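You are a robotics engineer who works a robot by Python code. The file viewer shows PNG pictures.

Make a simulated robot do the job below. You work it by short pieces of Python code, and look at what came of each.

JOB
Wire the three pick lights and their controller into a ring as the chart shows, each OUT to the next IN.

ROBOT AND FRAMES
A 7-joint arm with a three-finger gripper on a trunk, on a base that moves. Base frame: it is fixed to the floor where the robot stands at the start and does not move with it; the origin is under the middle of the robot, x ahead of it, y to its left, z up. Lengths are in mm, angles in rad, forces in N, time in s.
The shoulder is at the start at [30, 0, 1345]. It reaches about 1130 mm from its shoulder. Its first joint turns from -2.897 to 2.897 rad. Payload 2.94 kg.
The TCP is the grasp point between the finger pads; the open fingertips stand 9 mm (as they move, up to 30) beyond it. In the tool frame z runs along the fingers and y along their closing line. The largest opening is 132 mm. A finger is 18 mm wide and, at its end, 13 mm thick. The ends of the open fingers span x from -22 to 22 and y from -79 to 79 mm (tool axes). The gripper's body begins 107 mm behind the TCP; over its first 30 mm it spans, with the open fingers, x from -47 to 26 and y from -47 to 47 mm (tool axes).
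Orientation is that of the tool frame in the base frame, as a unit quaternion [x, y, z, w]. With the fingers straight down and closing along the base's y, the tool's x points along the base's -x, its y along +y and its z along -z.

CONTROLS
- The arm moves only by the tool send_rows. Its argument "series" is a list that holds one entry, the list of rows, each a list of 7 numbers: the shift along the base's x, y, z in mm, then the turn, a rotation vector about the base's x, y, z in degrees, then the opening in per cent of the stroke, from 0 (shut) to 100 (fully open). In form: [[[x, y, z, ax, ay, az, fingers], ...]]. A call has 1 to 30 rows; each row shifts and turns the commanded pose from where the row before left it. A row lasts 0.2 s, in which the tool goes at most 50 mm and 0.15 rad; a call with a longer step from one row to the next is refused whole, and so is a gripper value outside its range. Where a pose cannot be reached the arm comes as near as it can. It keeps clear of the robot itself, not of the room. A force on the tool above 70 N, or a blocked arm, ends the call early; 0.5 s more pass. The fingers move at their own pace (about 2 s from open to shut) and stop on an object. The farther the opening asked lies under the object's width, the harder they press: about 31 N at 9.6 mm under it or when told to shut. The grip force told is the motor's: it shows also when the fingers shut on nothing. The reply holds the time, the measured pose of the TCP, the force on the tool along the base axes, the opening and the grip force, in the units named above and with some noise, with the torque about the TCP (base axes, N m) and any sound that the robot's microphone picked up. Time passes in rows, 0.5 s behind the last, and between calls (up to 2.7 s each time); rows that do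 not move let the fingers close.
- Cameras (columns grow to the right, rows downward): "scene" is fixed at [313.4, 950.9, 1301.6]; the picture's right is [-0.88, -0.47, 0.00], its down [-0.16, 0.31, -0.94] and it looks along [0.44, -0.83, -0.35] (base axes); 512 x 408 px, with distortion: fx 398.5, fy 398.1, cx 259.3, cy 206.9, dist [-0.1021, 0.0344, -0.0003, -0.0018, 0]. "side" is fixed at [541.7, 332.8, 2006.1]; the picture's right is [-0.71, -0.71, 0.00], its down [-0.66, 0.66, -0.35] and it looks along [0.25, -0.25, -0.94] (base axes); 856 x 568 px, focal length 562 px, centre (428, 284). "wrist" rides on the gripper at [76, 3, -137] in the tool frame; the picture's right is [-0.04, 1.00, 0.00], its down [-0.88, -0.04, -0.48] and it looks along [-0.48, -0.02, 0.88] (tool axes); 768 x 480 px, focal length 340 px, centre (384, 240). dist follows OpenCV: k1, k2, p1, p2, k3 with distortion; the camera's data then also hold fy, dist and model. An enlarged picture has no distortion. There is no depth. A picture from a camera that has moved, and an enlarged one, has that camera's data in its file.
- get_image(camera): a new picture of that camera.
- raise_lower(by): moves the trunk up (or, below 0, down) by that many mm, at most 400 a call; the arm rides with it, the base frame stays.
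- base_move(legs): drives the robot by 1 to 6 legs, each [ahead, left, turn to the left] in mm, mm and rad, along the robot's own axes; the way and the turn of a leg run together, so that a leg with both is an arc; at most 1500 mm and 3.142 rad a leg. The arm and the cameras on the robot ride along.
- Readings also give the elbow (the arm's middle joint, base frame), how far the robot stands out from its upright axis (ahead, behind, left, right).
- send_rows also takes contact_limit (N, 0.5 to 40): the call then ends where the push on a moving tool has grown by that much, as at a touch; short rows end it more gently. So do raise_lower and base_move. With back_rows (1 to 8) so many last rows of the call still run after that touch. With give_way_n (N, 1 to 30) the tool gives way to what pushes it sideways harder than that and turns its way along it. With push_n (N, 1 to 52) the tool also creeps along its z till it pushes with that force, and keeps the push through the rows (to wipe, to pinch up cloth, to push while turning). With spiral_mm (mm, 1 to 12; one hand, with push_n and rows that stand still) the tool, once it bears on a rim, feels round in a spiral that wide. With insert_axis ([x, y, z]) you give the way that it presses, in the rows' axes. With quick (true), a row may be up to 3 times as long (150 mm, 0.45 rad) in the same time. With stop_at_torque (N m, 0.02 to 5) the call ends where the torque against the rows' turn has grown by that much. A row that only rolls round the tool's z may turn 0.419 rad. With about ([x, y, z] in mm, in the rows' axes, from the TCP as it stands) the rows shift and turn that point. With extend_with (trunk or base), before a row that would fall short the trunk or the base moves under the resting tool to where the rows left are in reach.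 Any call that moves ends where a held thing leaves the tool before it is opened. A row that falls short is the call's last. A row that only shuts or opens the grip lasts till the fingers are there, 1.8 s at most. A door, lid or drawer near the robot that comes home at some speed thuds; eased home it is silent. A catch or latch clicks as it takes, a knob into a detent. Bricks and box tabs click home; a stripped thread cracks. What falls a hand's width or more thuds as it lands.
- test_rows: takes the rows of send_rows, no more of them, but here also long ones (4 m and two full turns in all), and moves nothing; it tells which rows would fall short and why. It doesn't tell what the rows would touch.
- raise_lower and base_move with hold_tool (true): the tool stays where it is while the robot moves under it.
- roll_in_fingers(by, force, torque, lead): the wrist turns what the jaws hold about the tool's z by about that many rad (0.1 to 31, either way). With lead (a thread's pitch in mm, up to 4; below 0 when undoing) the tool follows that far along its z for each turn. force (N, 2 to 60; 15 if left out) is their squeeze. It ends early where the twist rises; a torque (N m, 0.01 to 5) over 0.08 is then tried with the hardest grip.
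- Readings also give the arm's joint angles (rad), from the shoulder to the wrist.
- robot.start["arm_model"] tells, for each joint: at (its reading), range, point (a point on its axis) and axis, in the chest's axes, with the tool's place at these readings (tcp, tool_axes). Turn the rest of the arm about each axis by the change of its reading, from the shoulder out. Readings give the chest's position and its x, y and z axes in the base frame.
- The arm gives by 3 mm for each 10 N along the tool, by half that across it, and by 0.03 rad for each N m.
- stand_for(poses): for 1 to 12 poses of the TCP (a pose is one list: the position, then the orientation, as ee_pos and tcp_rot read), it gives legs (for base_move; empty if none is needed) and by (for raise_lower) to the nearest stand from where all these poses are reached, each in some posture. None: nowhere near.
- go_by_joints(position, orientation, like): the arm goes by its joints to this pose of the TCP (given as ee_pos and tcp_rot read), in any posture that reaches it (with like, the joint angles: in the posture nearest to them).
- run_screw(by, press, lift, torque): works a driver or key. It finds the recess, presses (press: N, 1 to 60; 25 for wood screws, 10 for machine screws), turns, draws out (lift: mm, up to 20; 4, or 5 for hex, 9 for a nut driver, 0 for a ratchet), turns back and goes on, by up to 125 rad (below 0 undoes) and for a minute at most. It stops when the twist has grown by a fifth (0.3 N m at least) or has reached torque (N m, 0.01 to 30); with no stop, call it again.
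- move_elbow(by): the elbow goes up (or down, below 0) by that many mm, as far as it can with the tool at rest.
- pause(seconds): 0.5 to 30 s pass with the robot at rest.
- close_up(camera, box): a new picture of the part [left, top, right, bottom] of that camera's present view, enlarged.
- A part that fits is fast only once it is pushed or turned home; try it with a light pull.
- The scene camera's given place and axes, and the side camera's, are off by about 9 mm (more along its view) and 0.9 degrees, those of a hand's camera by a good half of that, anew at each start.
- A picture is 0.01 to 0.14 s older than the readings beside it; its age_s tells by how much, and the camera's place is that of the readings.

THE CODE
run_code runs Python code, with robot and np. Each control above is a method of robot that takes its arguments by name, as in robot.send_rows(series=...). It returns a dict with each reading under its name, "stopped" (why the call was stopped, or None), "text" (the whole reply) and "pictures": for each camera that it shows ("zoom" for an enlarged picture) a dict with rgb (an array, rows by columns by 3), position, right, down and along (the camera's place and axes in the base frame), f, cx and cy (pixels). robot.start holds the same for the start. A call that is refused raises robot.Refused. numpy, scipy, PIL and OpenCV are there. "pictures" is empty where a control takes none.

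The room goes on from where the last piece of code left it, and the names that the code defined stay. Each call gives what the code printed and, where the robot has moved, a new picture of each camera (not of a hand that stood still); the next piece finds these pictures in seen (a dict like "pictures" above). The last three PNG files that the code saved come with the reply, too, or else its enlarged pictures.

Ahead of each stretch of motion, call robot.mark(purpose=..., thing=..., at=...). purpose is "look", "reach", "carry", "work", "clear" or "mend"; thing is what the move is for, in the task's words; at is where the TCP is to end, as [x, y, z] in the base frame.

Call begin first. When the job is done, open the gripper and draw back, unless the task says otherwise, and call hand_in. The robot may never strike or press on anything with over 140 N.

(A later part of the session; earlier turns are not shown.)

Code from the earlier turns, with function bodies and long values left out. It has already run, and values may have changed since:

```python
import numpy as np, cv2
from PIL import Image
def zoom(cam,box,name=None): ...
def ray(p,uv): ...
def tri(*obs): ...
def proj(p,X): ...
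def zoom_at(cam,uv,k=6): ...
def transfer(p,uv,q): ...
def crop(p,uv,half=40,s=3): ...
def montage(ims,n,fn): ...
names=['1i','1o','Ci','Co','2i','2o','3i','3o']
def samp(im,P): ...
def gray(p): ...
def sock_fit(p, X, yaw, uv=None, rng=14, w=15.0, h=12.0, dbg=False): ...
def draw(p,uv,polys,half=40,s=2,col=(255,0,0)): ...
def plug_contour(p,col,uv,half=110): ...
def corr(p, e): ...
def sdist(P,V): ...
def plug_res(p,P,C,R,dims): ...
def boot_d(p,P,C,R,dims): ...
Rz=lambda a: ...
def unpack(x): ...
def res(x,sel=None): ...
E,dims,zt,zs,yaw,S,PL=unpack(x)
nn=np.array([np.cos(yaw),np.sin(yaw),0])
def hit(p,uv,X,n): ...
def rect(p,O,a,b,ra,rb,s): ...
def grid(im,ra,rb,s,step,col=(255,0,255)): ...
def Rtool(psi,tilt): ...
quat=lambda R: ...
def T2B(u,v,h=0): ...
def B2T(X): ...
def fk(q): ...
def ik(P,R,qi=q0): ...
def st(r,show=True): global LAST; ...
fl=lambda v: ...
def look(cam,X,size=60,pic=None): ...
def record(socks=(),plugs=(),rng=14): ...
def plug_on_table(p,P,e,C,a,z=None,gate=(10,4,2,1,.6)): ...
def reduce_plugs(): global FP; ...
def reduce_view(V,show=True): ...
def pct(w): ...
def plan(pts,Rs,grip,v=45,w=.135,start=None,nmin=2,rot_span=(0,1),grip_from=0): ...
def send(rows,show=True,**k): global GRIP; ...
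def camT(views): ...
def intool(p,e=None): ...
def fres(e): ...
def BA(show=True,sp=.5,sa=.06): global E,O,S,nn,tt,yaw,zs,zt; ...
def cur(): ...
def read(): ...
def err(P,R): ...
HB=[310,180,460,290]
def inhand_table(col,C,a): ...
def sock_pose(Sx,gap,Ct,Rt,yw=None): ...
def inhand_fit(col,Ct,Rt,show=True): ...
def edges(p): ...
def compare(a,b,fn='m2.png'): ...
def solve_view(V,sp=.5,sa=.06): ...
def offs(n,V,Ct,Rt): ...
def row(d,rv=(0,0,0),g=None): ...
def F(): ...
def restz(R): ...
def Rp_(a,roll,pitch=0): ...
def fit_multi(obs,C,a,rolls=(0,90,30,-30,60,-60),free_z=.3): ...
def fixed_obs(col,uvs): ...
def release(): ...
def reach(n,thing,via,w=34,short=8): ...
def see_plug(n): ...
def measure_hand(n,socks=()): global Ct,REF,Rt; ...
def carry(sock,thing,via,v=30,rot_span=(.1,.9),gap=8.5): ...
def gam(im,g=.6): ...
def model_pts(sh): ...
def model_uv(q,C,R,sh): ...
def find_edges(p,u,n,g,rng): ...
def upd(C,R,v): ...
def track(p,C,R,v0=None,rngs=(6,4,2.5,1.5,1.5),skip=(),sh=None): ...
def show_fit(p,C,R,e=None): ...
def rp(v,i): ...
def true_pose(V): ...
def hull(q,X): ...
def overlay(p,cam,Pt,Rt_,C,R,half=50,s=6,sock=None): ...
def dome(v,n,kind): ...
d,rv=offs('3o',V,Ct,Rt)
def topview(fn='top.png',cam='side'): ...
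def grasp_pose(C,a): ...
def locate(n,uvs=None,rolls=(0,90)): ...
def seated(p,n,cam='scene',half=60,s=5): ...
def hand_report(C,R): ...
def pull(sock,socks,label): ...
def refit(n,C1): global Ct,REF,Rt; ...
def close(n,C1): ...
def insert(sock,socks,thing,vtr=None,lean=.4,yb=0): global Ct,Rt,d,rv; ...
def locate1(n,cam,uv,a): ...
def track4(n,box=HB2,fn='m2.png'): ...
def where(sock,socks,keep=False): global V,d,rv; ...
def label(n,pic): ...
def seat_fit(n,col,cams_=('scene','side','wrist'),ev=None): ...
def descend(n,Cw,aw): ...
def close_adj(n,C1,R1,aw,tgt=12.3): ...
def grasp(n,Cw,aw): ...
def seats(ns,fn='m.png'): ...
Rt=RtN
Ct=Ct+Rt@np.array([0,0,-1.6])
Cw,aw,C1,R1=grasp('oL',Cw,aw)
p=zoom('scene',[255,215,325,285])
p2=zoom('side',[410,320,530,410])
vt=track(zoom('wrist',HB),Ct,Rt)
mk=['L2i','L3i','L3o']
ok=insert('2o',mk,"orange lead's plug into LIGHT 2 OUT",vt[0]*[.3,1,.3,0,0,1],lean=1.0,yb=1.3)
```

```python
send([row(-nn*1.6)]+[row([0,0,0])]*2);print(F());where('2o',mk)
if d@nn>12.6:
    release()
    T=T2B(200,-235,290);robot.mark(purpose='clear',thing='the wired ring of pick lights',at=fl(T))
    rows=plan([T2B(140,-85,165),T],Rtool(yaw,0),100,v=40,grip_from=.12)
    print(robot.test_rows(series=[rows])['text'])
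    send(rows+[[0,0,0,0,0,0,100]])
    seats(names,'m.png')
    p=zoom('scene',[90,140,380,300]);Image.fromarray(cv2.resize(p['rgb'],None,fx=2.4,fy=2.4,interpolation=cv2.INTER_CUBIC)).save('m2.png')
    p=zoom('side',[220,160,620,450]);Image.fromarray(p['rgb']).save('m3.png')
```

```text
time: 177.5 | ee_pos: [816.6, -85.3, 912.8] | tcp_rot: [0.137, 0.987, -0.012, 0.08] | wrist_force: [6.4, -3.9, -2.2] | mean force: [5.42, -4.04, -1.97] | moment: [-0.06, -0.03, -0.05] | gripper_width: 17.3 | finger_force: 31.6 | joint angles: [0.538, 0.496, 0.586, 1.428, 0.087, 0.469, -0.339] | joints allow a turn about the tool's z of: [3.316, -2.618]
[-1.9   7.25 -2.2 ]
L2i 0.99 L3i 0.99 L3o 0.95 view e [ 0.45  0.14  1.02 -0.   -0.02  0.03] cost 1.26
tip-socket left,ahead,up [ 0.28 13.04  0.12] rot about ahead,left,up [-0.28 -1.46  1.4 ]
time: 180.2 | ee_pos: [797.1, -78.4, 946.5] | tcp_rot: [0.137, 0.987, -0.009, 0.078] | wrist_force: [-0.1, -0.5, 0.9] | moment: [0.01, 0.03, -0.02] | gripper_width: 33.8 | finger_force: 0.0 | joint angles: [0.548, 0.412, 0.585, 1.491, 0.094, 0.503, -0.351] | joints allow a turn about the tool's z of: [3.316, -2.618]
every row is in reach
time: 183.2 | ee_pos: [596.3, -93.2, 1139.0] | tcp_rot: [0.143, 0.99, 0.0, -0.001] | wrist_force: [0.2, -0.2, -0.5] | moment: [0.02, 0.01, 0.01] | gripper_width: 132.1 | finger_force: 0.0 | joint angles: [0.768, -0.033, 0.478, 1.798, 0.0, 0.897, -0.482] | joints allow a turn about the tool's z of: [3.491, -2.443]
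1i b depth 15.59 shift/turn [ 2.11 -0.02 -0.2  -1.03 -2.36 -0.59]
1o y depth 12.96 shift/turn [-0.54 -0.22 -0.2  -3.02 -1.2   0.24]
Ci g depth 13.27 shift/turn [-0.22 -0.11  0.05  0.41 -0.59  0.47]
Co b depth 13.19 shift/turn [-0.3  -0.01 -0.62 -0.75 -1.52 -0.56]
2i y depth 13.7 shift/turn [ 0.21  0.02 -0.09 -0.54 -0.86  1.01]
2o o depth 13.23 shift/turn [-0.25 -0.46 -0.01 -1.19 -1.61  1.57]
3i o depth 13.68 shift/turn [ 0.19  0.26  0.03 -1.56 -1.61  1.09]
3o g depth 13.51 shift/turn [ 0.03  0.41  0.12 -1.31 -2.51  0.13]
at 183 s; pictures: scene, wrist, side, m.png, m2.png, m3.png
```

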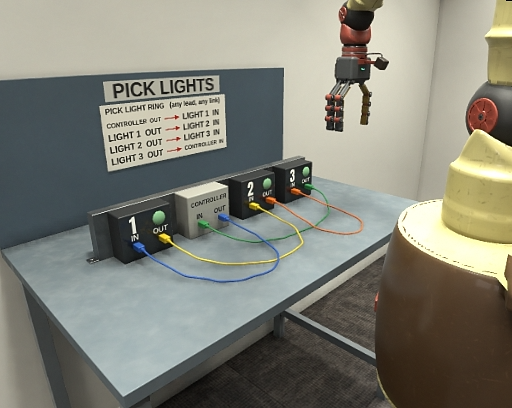

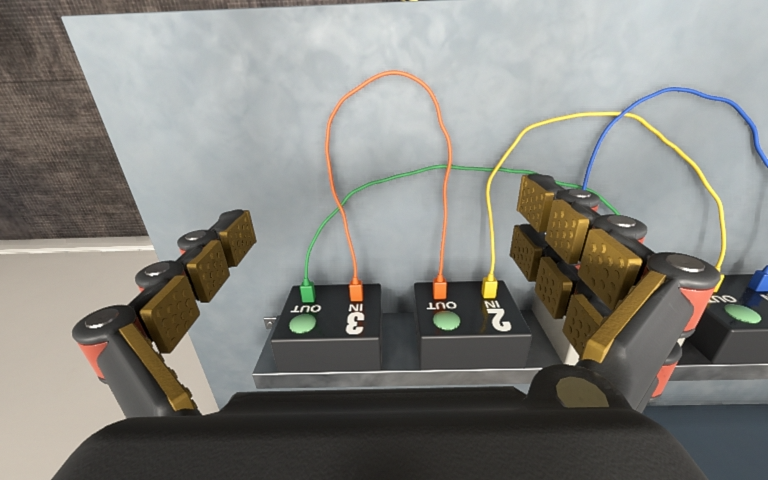

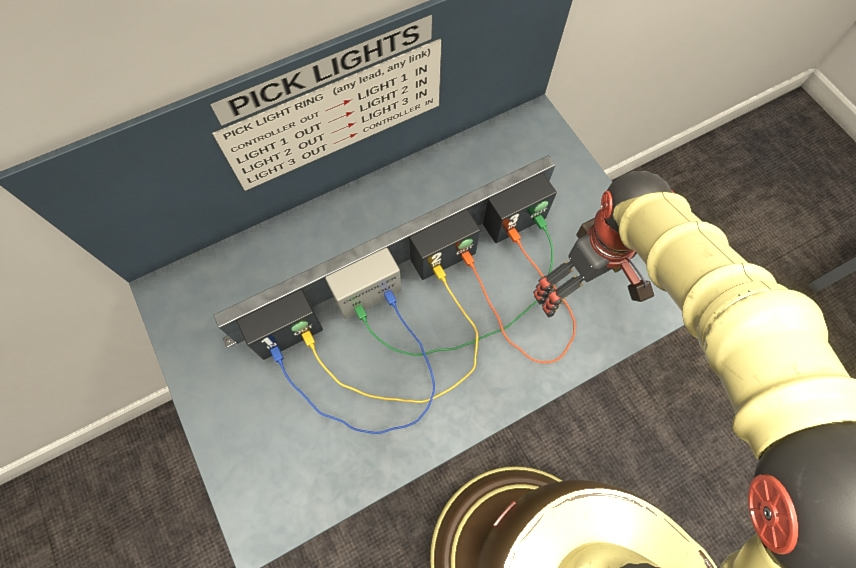

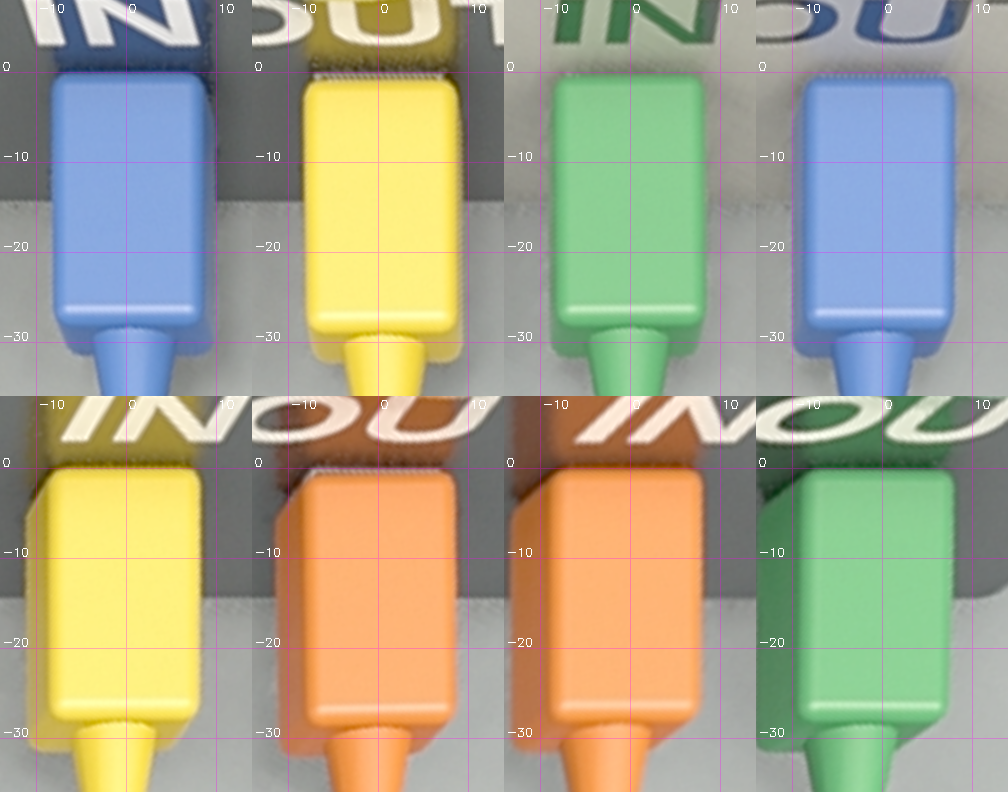

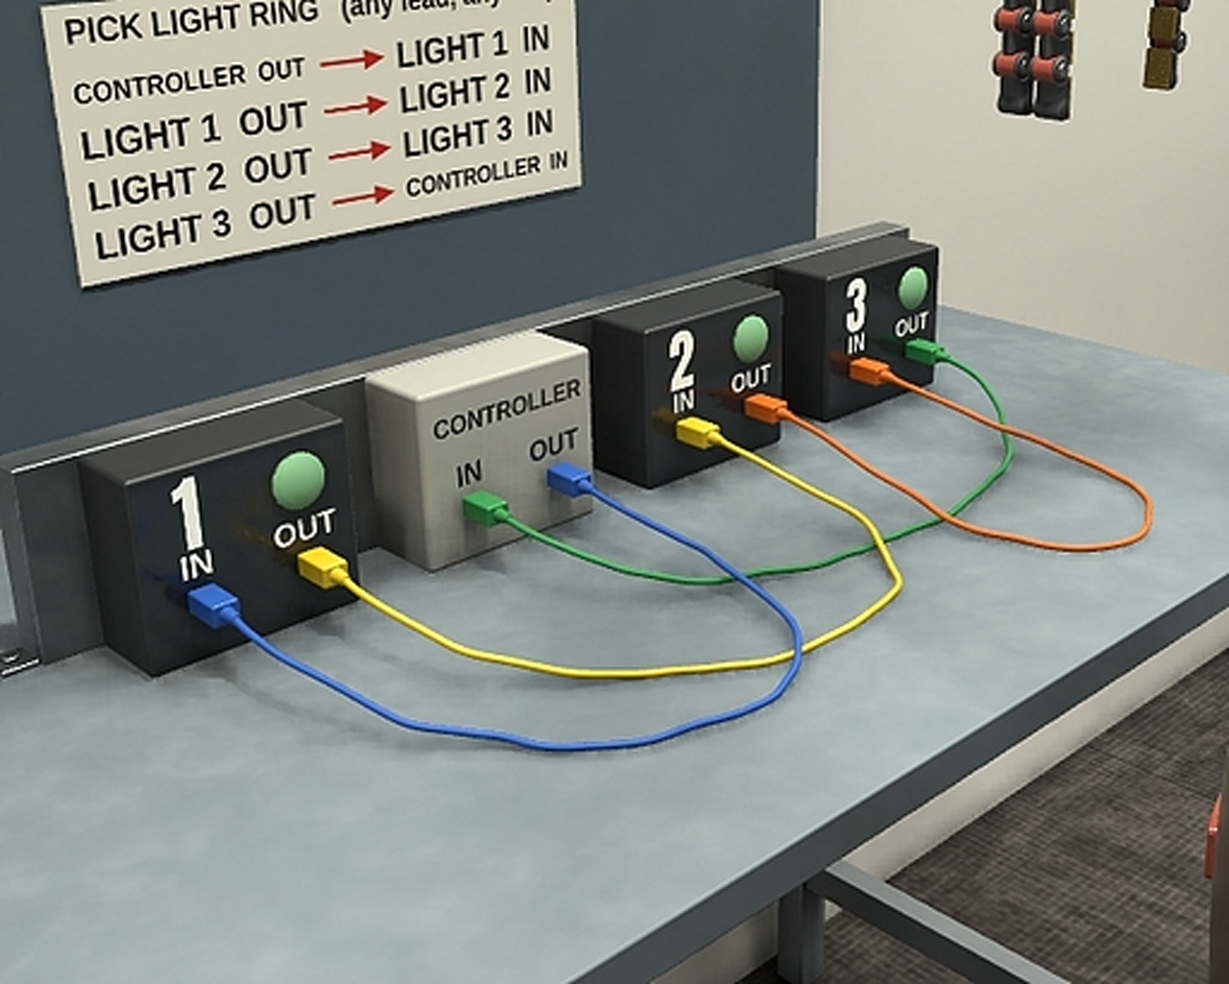

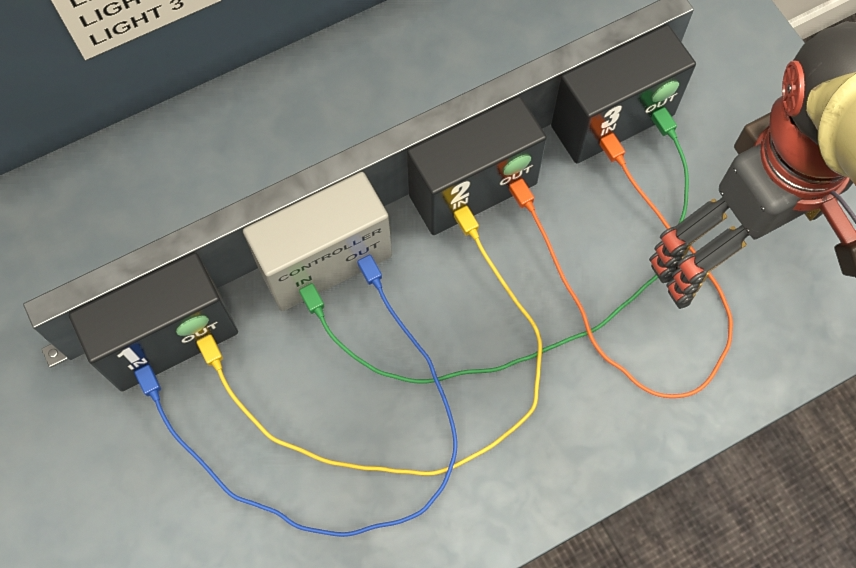

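Request:
hand_in()

```text
Handed in.
```

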